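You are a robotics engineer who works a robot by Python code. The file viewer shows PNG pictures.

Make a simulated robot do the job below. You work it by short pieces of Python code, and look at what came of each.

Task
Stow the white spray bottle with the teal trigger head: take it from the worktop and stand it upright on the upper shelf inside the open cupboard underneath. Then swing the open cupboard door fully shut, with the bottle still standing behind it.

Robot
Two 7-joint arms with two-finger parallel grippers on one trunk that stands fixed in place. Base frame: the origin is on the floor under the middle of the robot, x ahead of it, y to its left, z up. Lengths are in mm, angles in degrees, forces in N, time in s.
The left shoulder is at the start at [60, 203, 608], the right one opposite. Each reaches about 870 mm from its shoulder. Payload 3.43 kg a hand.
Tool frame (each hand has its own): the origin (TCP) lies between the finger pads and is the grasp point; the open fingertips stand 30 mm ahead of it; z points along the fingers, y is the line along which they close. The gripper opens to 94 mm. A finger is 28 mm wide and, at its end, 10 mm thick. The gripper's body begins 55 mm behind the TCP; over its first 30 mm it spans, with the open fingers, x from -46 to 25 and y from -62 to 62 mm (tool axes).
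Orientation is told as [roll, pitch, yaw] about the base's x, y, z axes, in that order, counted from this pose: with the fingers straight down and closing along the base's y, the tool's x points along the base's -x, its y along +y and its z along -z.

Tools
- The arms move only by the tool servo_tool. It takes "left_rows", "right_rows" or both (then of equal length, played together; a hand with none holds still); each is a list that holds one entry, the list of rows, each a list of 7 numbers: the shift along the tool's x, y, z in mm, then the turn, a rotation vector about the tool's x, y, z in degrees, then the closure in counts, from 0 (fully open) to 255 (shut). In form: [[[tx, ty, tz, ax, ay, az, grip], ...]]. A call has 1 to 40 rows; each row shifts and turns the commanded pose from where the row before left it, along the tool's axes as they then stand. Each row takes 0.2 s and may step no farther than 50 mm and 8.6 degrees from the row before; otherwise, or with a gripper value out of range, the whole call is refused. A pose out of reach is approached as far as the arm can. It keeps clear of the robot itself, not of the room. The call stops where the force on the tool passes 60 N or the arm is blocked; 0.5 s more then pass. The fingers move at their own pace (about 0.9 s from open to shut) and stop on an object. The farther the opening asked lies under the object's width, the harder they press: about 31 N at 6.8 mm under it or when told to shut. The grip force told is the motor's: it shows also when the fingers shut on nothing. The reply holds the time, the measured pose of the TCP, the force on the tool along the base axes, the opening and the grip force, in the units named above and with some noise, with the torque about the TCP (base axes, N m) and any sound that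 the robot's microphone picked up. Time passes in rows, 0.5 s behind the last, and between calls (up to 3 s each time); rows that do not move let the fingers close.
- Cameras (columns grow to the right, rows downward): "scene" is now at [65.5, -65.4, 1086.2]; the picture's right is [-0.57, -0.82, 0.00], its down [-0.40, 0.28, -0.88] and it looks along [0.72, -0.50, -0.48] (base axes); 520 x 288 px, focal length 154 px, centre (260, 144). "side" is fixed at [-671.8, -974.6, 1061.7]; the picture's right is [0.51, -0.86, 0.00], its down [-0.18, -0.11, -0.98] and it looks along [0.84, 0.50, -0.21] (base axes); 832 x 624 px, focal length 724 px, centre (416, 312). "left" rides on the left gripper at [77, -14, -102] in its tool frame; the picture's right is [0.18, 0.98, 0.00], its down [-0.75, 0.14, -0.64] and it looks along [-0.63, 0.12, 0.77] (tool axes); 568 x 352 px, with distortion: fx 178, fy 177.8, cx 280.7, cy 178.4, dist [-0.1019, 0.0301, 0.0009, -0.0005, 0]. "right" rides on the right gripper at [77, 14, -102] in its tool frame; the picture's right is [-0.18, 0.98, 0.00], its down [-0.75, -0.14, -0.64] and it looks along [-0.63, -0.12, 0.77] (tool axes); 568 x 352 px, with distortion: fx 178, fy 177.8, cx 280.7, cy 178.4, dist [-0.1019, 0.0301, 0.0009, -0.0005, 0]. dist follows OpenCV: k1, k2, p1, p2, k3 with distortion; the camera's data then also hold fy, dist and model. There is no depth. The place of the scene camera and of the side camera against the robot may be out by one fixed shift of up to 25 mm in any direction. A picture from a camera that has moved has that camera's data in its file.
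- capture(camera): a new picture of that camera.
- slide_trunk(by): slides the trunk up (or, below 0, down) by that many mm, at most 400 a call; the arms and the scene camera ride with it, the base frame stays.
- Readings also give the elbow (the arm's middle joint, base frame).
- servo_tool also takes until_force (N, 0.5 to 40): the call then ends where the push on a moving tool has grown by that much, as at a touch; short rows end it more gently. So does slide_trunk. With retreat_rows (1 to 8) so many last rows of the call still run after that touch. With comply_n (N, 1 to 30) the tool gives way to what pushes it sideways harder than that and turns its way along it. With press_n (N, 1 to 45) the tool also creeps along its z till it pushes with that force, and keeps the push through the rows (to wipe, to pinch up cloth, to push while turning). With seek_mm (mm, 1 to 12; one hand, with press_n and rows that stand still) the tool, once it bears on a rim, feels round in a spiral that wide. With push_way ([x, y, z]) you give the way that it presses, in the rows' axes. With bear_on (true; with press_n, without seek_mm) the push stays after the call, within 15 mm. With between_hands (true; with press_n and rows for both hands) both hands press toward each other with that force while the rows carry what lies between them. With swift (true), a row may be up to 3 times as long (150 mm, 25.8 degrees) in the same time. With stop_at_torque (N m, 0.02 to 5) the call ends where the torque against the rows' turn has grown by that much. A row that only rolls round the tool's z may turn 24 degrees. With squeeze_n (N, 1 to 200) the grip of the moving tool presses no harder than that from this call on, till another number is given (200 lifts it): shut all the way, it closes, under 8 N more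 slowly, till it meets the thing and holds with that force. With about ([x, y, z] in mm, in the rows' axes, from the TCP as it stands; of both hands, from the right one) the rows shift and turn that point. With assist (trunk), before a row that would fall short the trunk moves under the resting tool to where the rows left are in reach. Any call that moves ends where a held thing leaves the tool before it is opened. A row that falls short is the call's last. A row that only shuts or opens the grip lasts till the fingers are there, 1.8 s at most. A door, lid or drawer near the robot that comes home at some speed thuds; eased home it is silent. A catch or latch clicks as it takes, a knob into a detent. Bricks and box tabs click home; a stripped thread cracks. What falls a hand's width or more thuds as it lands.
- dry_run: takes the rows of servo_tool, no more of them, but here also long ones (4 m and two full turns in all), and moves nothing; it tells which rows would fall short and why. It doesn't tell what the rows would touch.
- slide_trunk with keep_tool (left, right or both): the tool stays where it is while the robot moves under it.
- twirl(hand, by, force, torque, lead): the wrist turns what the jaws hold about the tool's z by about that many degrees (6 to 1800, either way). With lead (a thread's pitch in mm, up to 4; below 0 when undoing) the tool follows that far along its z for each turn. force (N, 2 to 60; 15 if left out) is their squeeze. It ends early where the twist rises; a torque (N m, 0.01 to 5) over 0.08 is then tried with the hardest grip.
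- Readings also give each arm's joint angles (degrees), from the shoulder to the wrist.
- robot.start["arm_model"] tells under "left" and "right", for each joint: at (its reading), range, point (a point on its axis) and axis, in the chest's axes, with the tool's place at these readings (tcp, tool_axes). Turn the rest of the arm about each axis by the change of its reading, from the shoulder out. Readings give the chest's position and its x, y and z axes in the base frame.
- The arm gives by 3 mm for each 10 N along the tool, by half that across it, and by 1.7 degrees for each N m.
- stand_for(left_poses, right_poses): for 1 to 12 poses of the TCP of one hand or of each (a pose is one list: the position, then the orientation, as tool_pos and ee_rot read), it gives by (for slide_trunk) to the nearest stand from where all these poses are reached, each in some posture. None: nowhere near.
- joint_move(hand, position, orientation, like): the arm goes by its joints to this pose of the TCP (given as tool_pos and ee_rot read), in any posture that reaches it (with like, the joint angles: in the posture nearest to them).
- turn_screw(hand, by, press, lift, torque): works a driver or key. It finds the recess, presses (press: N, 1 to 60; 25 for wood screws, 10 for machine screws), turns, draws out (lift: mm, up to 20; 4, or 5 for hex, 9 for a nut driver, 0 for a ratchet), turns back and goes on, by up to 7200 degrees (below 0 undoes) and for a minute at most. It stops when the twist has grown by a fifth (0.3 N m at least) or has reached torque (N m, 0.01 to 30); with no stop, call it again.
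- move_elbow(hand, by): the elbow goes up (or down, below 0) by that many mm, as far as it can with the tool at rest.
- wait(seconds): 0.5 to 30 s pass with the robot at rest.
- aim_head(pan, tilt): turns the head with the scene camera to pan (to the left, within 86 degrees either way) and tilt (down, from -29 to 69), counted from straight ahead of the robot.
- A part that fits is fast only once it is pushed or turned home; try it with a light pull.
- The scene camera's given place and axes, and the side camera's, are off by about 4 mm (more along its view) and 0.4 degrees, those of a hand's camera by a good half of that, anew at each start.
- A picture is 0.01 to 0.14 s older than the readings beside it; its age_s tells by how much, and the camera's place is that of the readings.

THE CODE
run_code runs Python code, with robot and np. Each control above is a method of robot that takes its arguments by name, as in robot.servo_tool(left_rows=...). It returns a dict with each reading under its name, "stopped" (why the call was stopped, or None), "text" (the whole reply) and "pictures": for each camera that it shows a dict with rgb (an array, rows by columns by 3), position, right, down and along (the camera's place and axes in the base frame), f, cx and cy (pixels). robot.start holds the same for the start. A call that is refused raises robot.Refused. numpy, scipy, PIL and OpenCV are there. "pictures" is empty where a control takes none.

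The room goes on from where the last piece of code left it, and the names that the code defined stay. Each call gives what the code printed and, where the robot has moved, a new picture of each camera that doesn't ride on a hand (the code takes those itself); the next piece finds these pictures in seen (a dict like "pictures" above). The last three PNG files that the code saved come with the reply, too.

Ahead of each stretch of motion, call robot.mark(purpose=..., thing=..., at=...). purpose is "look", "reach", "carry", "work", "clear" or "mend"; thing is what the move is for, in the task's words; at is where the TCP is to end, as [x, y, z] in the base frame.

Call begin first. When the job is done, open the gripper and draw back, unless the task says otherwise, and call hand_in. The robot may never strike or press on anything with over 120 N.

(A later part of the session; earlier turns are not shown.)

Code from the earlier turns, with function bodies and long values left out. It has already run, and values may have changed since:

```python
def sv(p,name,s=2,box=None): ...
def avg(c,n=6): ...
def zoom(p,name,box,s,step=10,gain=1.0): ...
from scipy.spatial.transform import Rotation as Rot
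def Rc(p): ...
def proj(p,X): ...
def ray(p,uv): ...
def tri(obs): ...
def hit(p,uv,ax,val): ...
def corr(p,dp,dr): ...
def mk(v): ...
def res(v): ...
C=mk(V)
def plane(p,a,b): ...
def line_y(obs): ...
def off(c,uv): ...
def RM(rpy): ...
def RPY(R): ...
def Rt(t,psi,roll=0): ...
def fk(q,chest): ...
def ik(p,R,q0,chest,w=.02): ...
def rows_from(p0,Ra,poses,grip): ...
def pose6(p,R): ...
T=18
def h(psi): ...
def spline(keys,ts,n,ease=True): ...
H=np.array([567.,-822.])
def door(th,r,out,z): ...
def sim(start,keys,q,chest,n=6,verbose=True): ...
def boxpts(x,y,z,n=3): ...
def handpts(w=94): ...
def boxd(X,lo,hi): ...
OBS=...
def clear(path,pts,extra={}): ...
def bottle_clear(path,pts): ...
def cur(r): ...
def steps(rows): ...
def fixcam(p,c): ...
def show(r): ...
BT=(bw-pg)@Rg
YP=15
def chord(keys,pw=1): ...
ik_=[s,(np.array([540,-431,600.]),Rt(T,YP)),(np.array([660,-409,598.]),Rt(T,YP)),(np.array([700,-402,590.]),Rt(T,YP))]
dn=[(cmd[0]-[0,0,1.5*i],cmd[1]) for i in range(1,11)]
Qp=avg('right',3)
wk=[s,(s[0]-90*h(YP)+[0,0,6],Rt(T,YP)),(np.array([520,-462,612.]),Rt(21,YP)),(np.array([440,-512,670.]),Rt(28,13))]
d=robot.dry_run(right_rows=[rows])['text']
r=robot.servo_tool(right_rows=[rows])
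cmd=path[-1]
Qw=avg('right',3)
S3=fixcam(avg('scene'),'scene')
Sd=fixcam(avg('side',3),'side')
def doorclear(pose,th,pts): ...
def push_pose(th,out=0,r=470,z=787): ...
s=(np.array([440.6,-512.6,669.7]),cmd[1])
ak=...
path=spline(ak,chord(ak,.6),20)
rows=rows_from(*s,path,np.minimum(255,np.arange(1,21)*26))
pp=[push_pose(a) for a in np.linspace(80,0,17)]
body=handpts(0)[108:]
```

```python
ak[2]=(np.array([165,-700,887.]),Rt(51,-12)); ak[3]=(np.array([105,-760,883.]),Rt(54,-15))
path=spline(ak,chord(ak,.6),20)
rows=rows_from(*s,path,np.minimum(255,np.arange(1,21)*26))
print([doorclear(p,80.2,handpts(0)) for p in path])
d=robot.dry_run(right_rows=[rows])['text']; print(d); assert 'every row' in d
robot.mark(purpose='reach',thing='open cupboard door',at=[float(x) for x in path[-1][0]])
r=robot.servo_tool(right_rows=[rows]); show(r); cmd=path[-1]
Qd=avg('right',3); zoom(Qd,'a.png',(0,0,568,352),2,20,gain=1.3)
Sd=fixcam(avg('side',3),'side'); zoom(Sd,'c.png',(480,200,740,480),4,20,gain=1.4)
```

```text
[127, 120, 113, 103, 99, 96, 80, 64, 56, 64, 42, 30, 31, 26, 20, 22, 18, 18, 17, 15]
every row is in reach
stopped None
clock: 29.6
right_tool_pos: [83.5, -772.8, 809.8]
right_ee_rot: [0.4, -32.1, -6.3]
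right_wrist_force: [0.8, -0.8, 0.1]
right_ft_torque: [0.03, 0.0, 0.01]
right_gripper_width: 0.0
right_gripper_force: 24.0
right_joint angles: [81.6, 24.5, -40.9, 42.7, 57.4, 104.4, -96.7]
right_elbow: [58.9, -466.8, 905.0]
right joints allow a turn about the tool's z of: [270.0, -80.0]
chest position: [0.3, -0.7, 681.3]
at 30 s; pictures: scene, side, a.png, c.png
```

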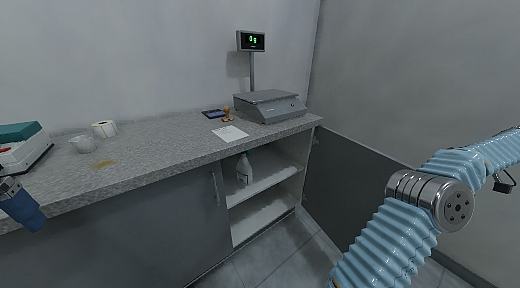

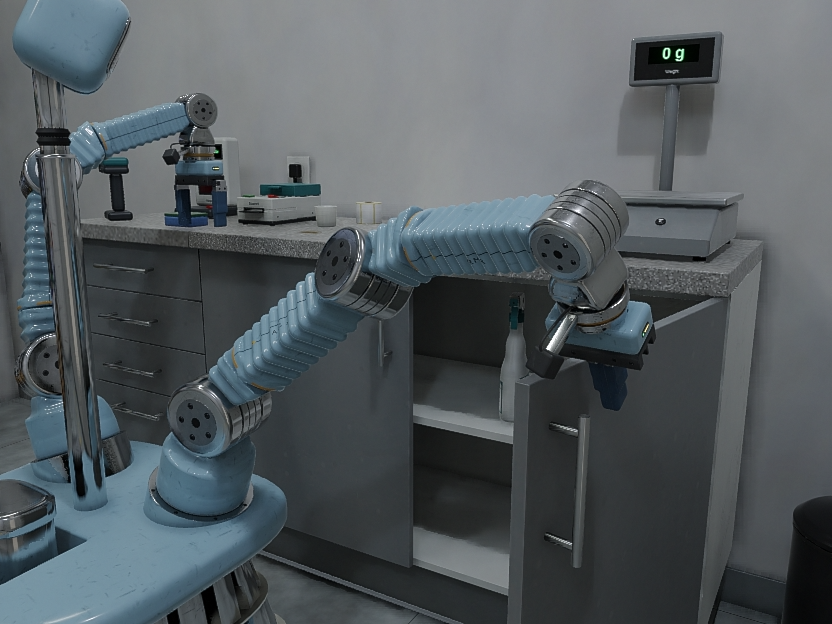

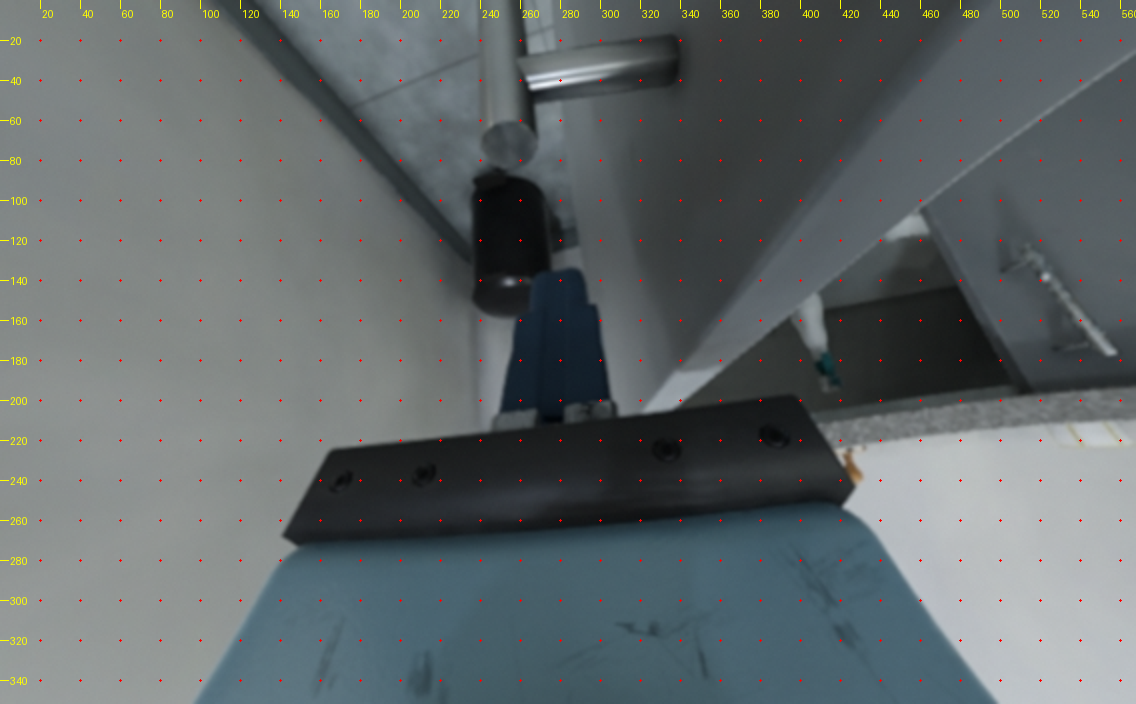

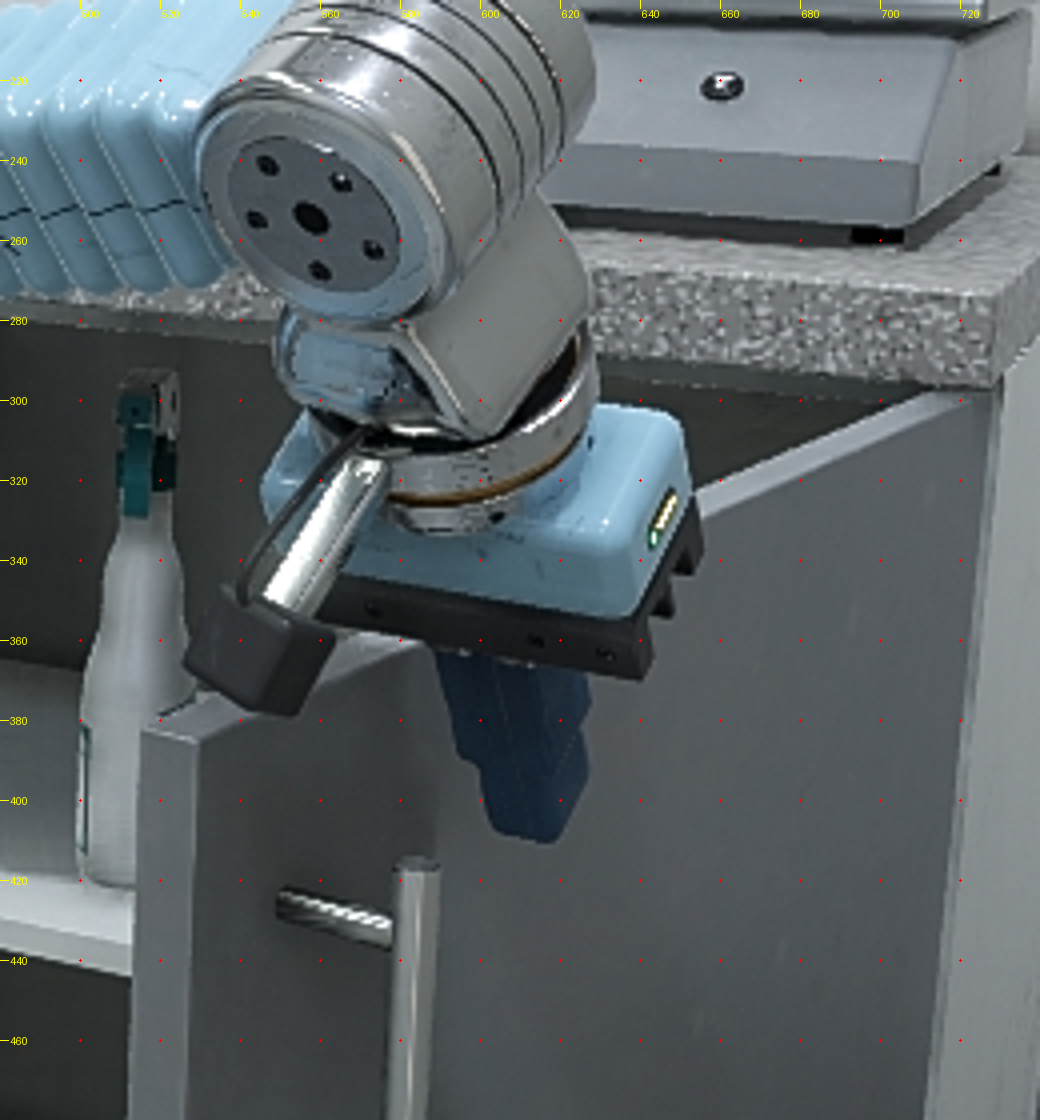

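```python
s=(np.array([83.2,-772.6,810.6]),cmd[1])
n=34; v=np.minimum(np.minimum((np.arange(1,n+1)+.5)/8,1),(n+1.2-np.arange(1,n+1))/13); u=np.cumsum(v)/v.sum()
ths=82+(2.2-82)*u
path=[push_pose(a,z=789) for a in ths]
for i in range(3): path[i]=(path[i][0],Rot.from_euler('z',-3*(1-(i+1)/4),degrees=True).as_matrix()@path[i][1])
rows=rows_from(*s,path,255); print(steps(rows),ths)
d=robot.dry_run(right_rows=[rows])['text']; print(d); assert 'every row' in d
robot.mark(purpose='work',thing='open cupboard door',at=[float(x) for x in push_pose(0,z=789)[0]])
r=robot.servo_tool(right_rows=[rows]); show(r); cmd=path[-1]
Qe=avg('right',3); zoom(Qe,'a.png',(0,0,568,352),2,20,gain=1.5)
Sd=fixcam(avg('side',3),'side'); zoom(Sd,'c.png',(340,230,760,624),3,20,gain=1.6)
```

```text
(np.float64(26.237035779074088), np.float64(2.6251605797320674)) [81.4 80.4 79.  77.2 75.1 72.5 69.5 66.3 63.1 60.  56.8 53.6 50.4 47.3 44.1 40.9 37.7 34.6 31.4 28.2 25.  21.8 18.9 16.1 13.6 11.4  9.4  7.6  6.1
  4.8  3.8  3.   2.5  2.2]
every row is in reach
stopped None
clock: 36.9
right_tool_pos: [514.5, -357.5, 803.0]
right_ee_rot: [0.2, -63.7, 11.3]
right_wrist_force: [1.4, 0.4, 0.5]
right_ft_torque: [0.0, 0.0, 0.01]
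right_gripper_width: 0.0
right_gripper_force: 24.4
right_joint angles: [37.8, -9.1, 14.6, 119.7, 68.8, 24.1, -99.5]
right_elbow: [49.9, -300.8, 1014.8]
right joints allow a turn about the tool's z of: [270.0, -70.0]
chest position: [0.7, 0.0, 681.4]
heard: click
at 37 s; pictures: scene, side, a.png, c.png
```

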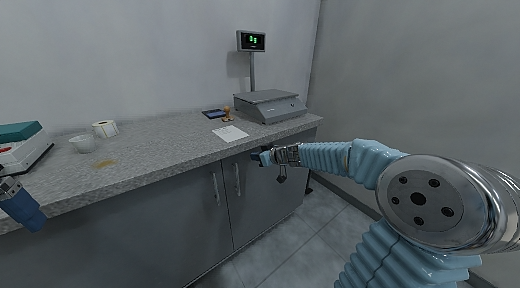

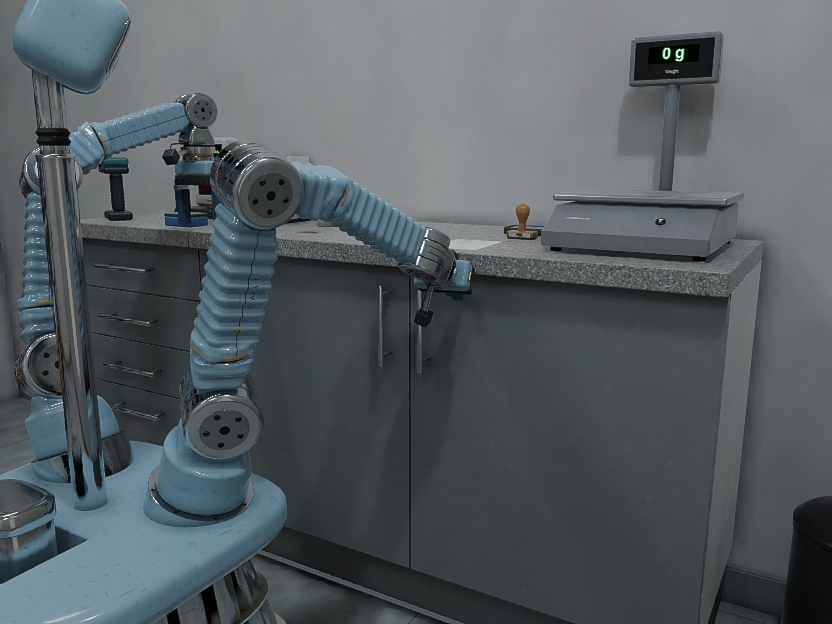

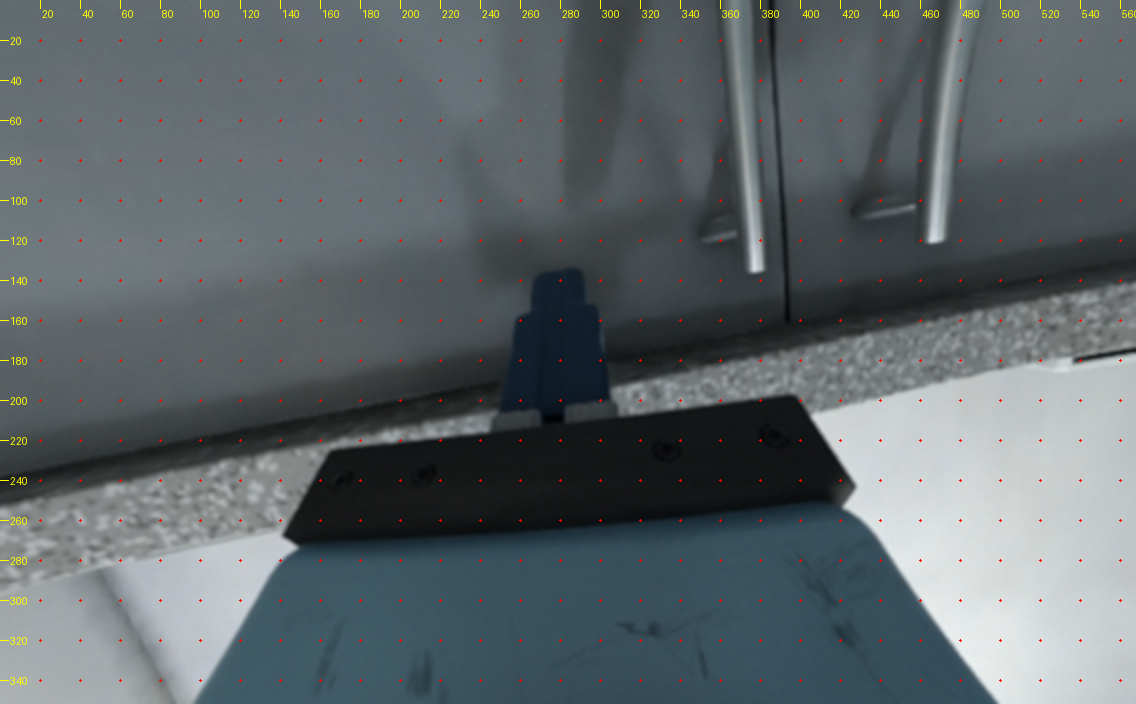

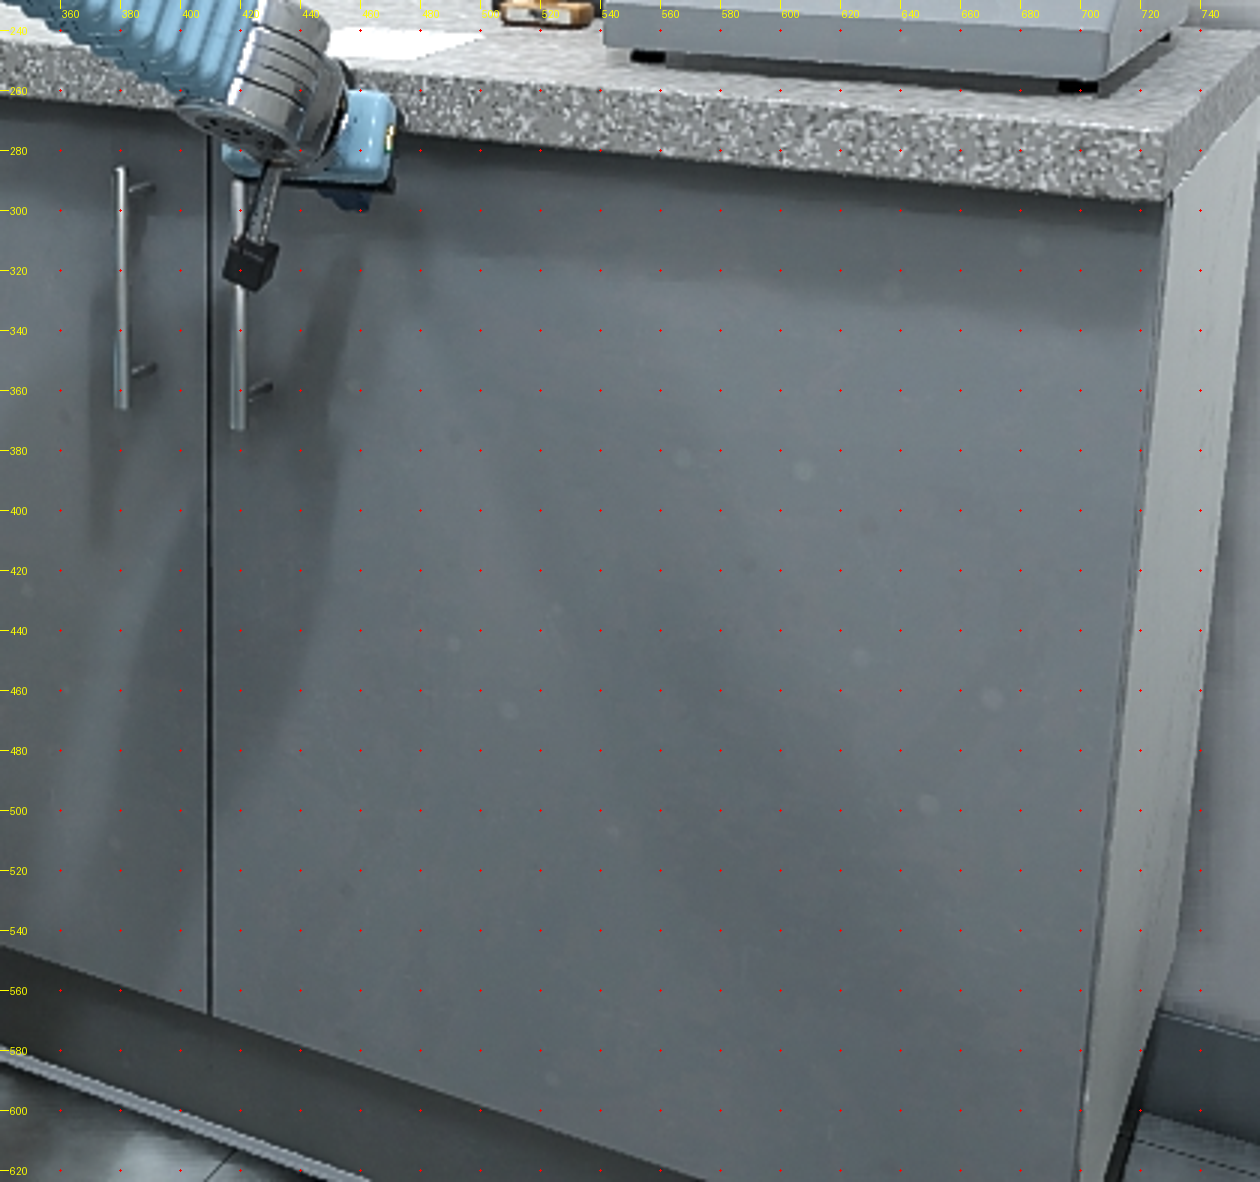

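```python
print('handle bottoms',hit(C['side'],(380.5,366),2,620),hit(C['side'],(419.3,373),2,620))
print('handle tops',hit(Qe,(468,121),0,530),hit(Qe,(378.5,135.5),0,530))
g=np.asarray(Sd['rgb']).mean(2)
for x in [350,370,390,403,416,430,460,500,540]:
    y0=int(round(545+(x-340)*.333)); col=g[y0-6:y0+7,x]; gr=np.maximum(-np.diff(col),0)**2
    y=y0-6+1+(gr*np.arange(len(gr))).sum()/gr.sum(); print(x,round(y,2),hit(C['side'],(x+.5,y),2,152))
```

```text
handle bottoms [ 534.6 -173.9  620. ] [ 534.  -267.6  620. ]
handle tops [ 530.  -171.4  791.3] [ 530.  -267.6  791.3]
350 548.1 [569.2 -62.3 152. ]
370 555.04 [ 568.4 -119.1  152. ]
390 561.97 [ 567.7 -173.9  152. ]
403 566.0 [ 568.9 -207.6  152. ]
416 570.57 [ 568.2 -241.7  152. ]
430 575.03 [ 569.  -276.7  152. ]
460 585.03 [ 569.3 -350.1  152. ]
500 598.88 [ 568.  -443.6  152. ]
540 612.05 [ 568.9 -530.7  152. ]
at 37 s; pictures: none, as the robot has not moved
```

```python
s=(np.array(r['right_tool_pos']),cmd[1]); e=(np.array([410,-375,850.]),Rt(32,10))
path=spline([s,e],[0,1],6)
rows=rows_from(*s,path,[210,160,105,50,0,0])
d=robot.dry_run(right_rows=[rows])['text']; print(d); assert 'every row' in d
robot.mark(purpose='clear',thing='cupboard door',at=[410,-375,850])
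r=robot.servo_tool(right_rows=[rows]); show(r)
```

```text
every row is in reach
stopped None
clock: 38.5
right_tool_pos: [410.3, -374.8, 850.2]
right_ee_rot: [0.2, -58.0, 10.0]
right_wrist_force: [0.4, -0.7, 0.5]
right_ft_torque: [0.02, 0.02, 0.0]
right_gripper_width: 94.4
right_gripper_force: 0.0
right_joint angles: [47.8, -27.0, 12.0, 121.5, 50.0, 42.9, -80.3]
right_elbow: [-16.5, -221.0, 1018.9]
right joints allow a turn about the tool's z of: [270.0, -190.0]
chest position: [0.5, 0.2, 681.0]
at 39 s; pictures: scene, side
```

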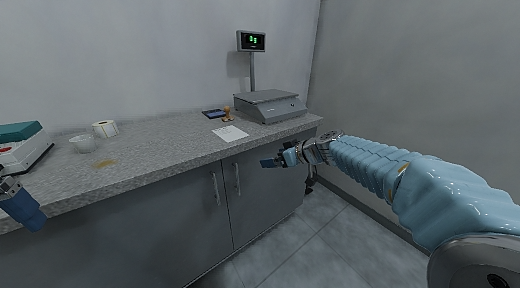

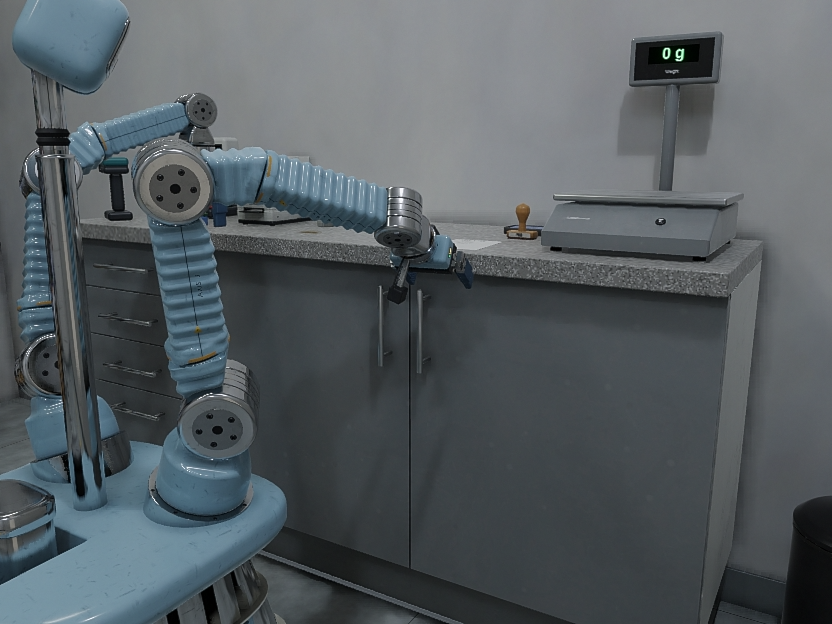

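Request:
hand_in()

```text
Handed in.
```

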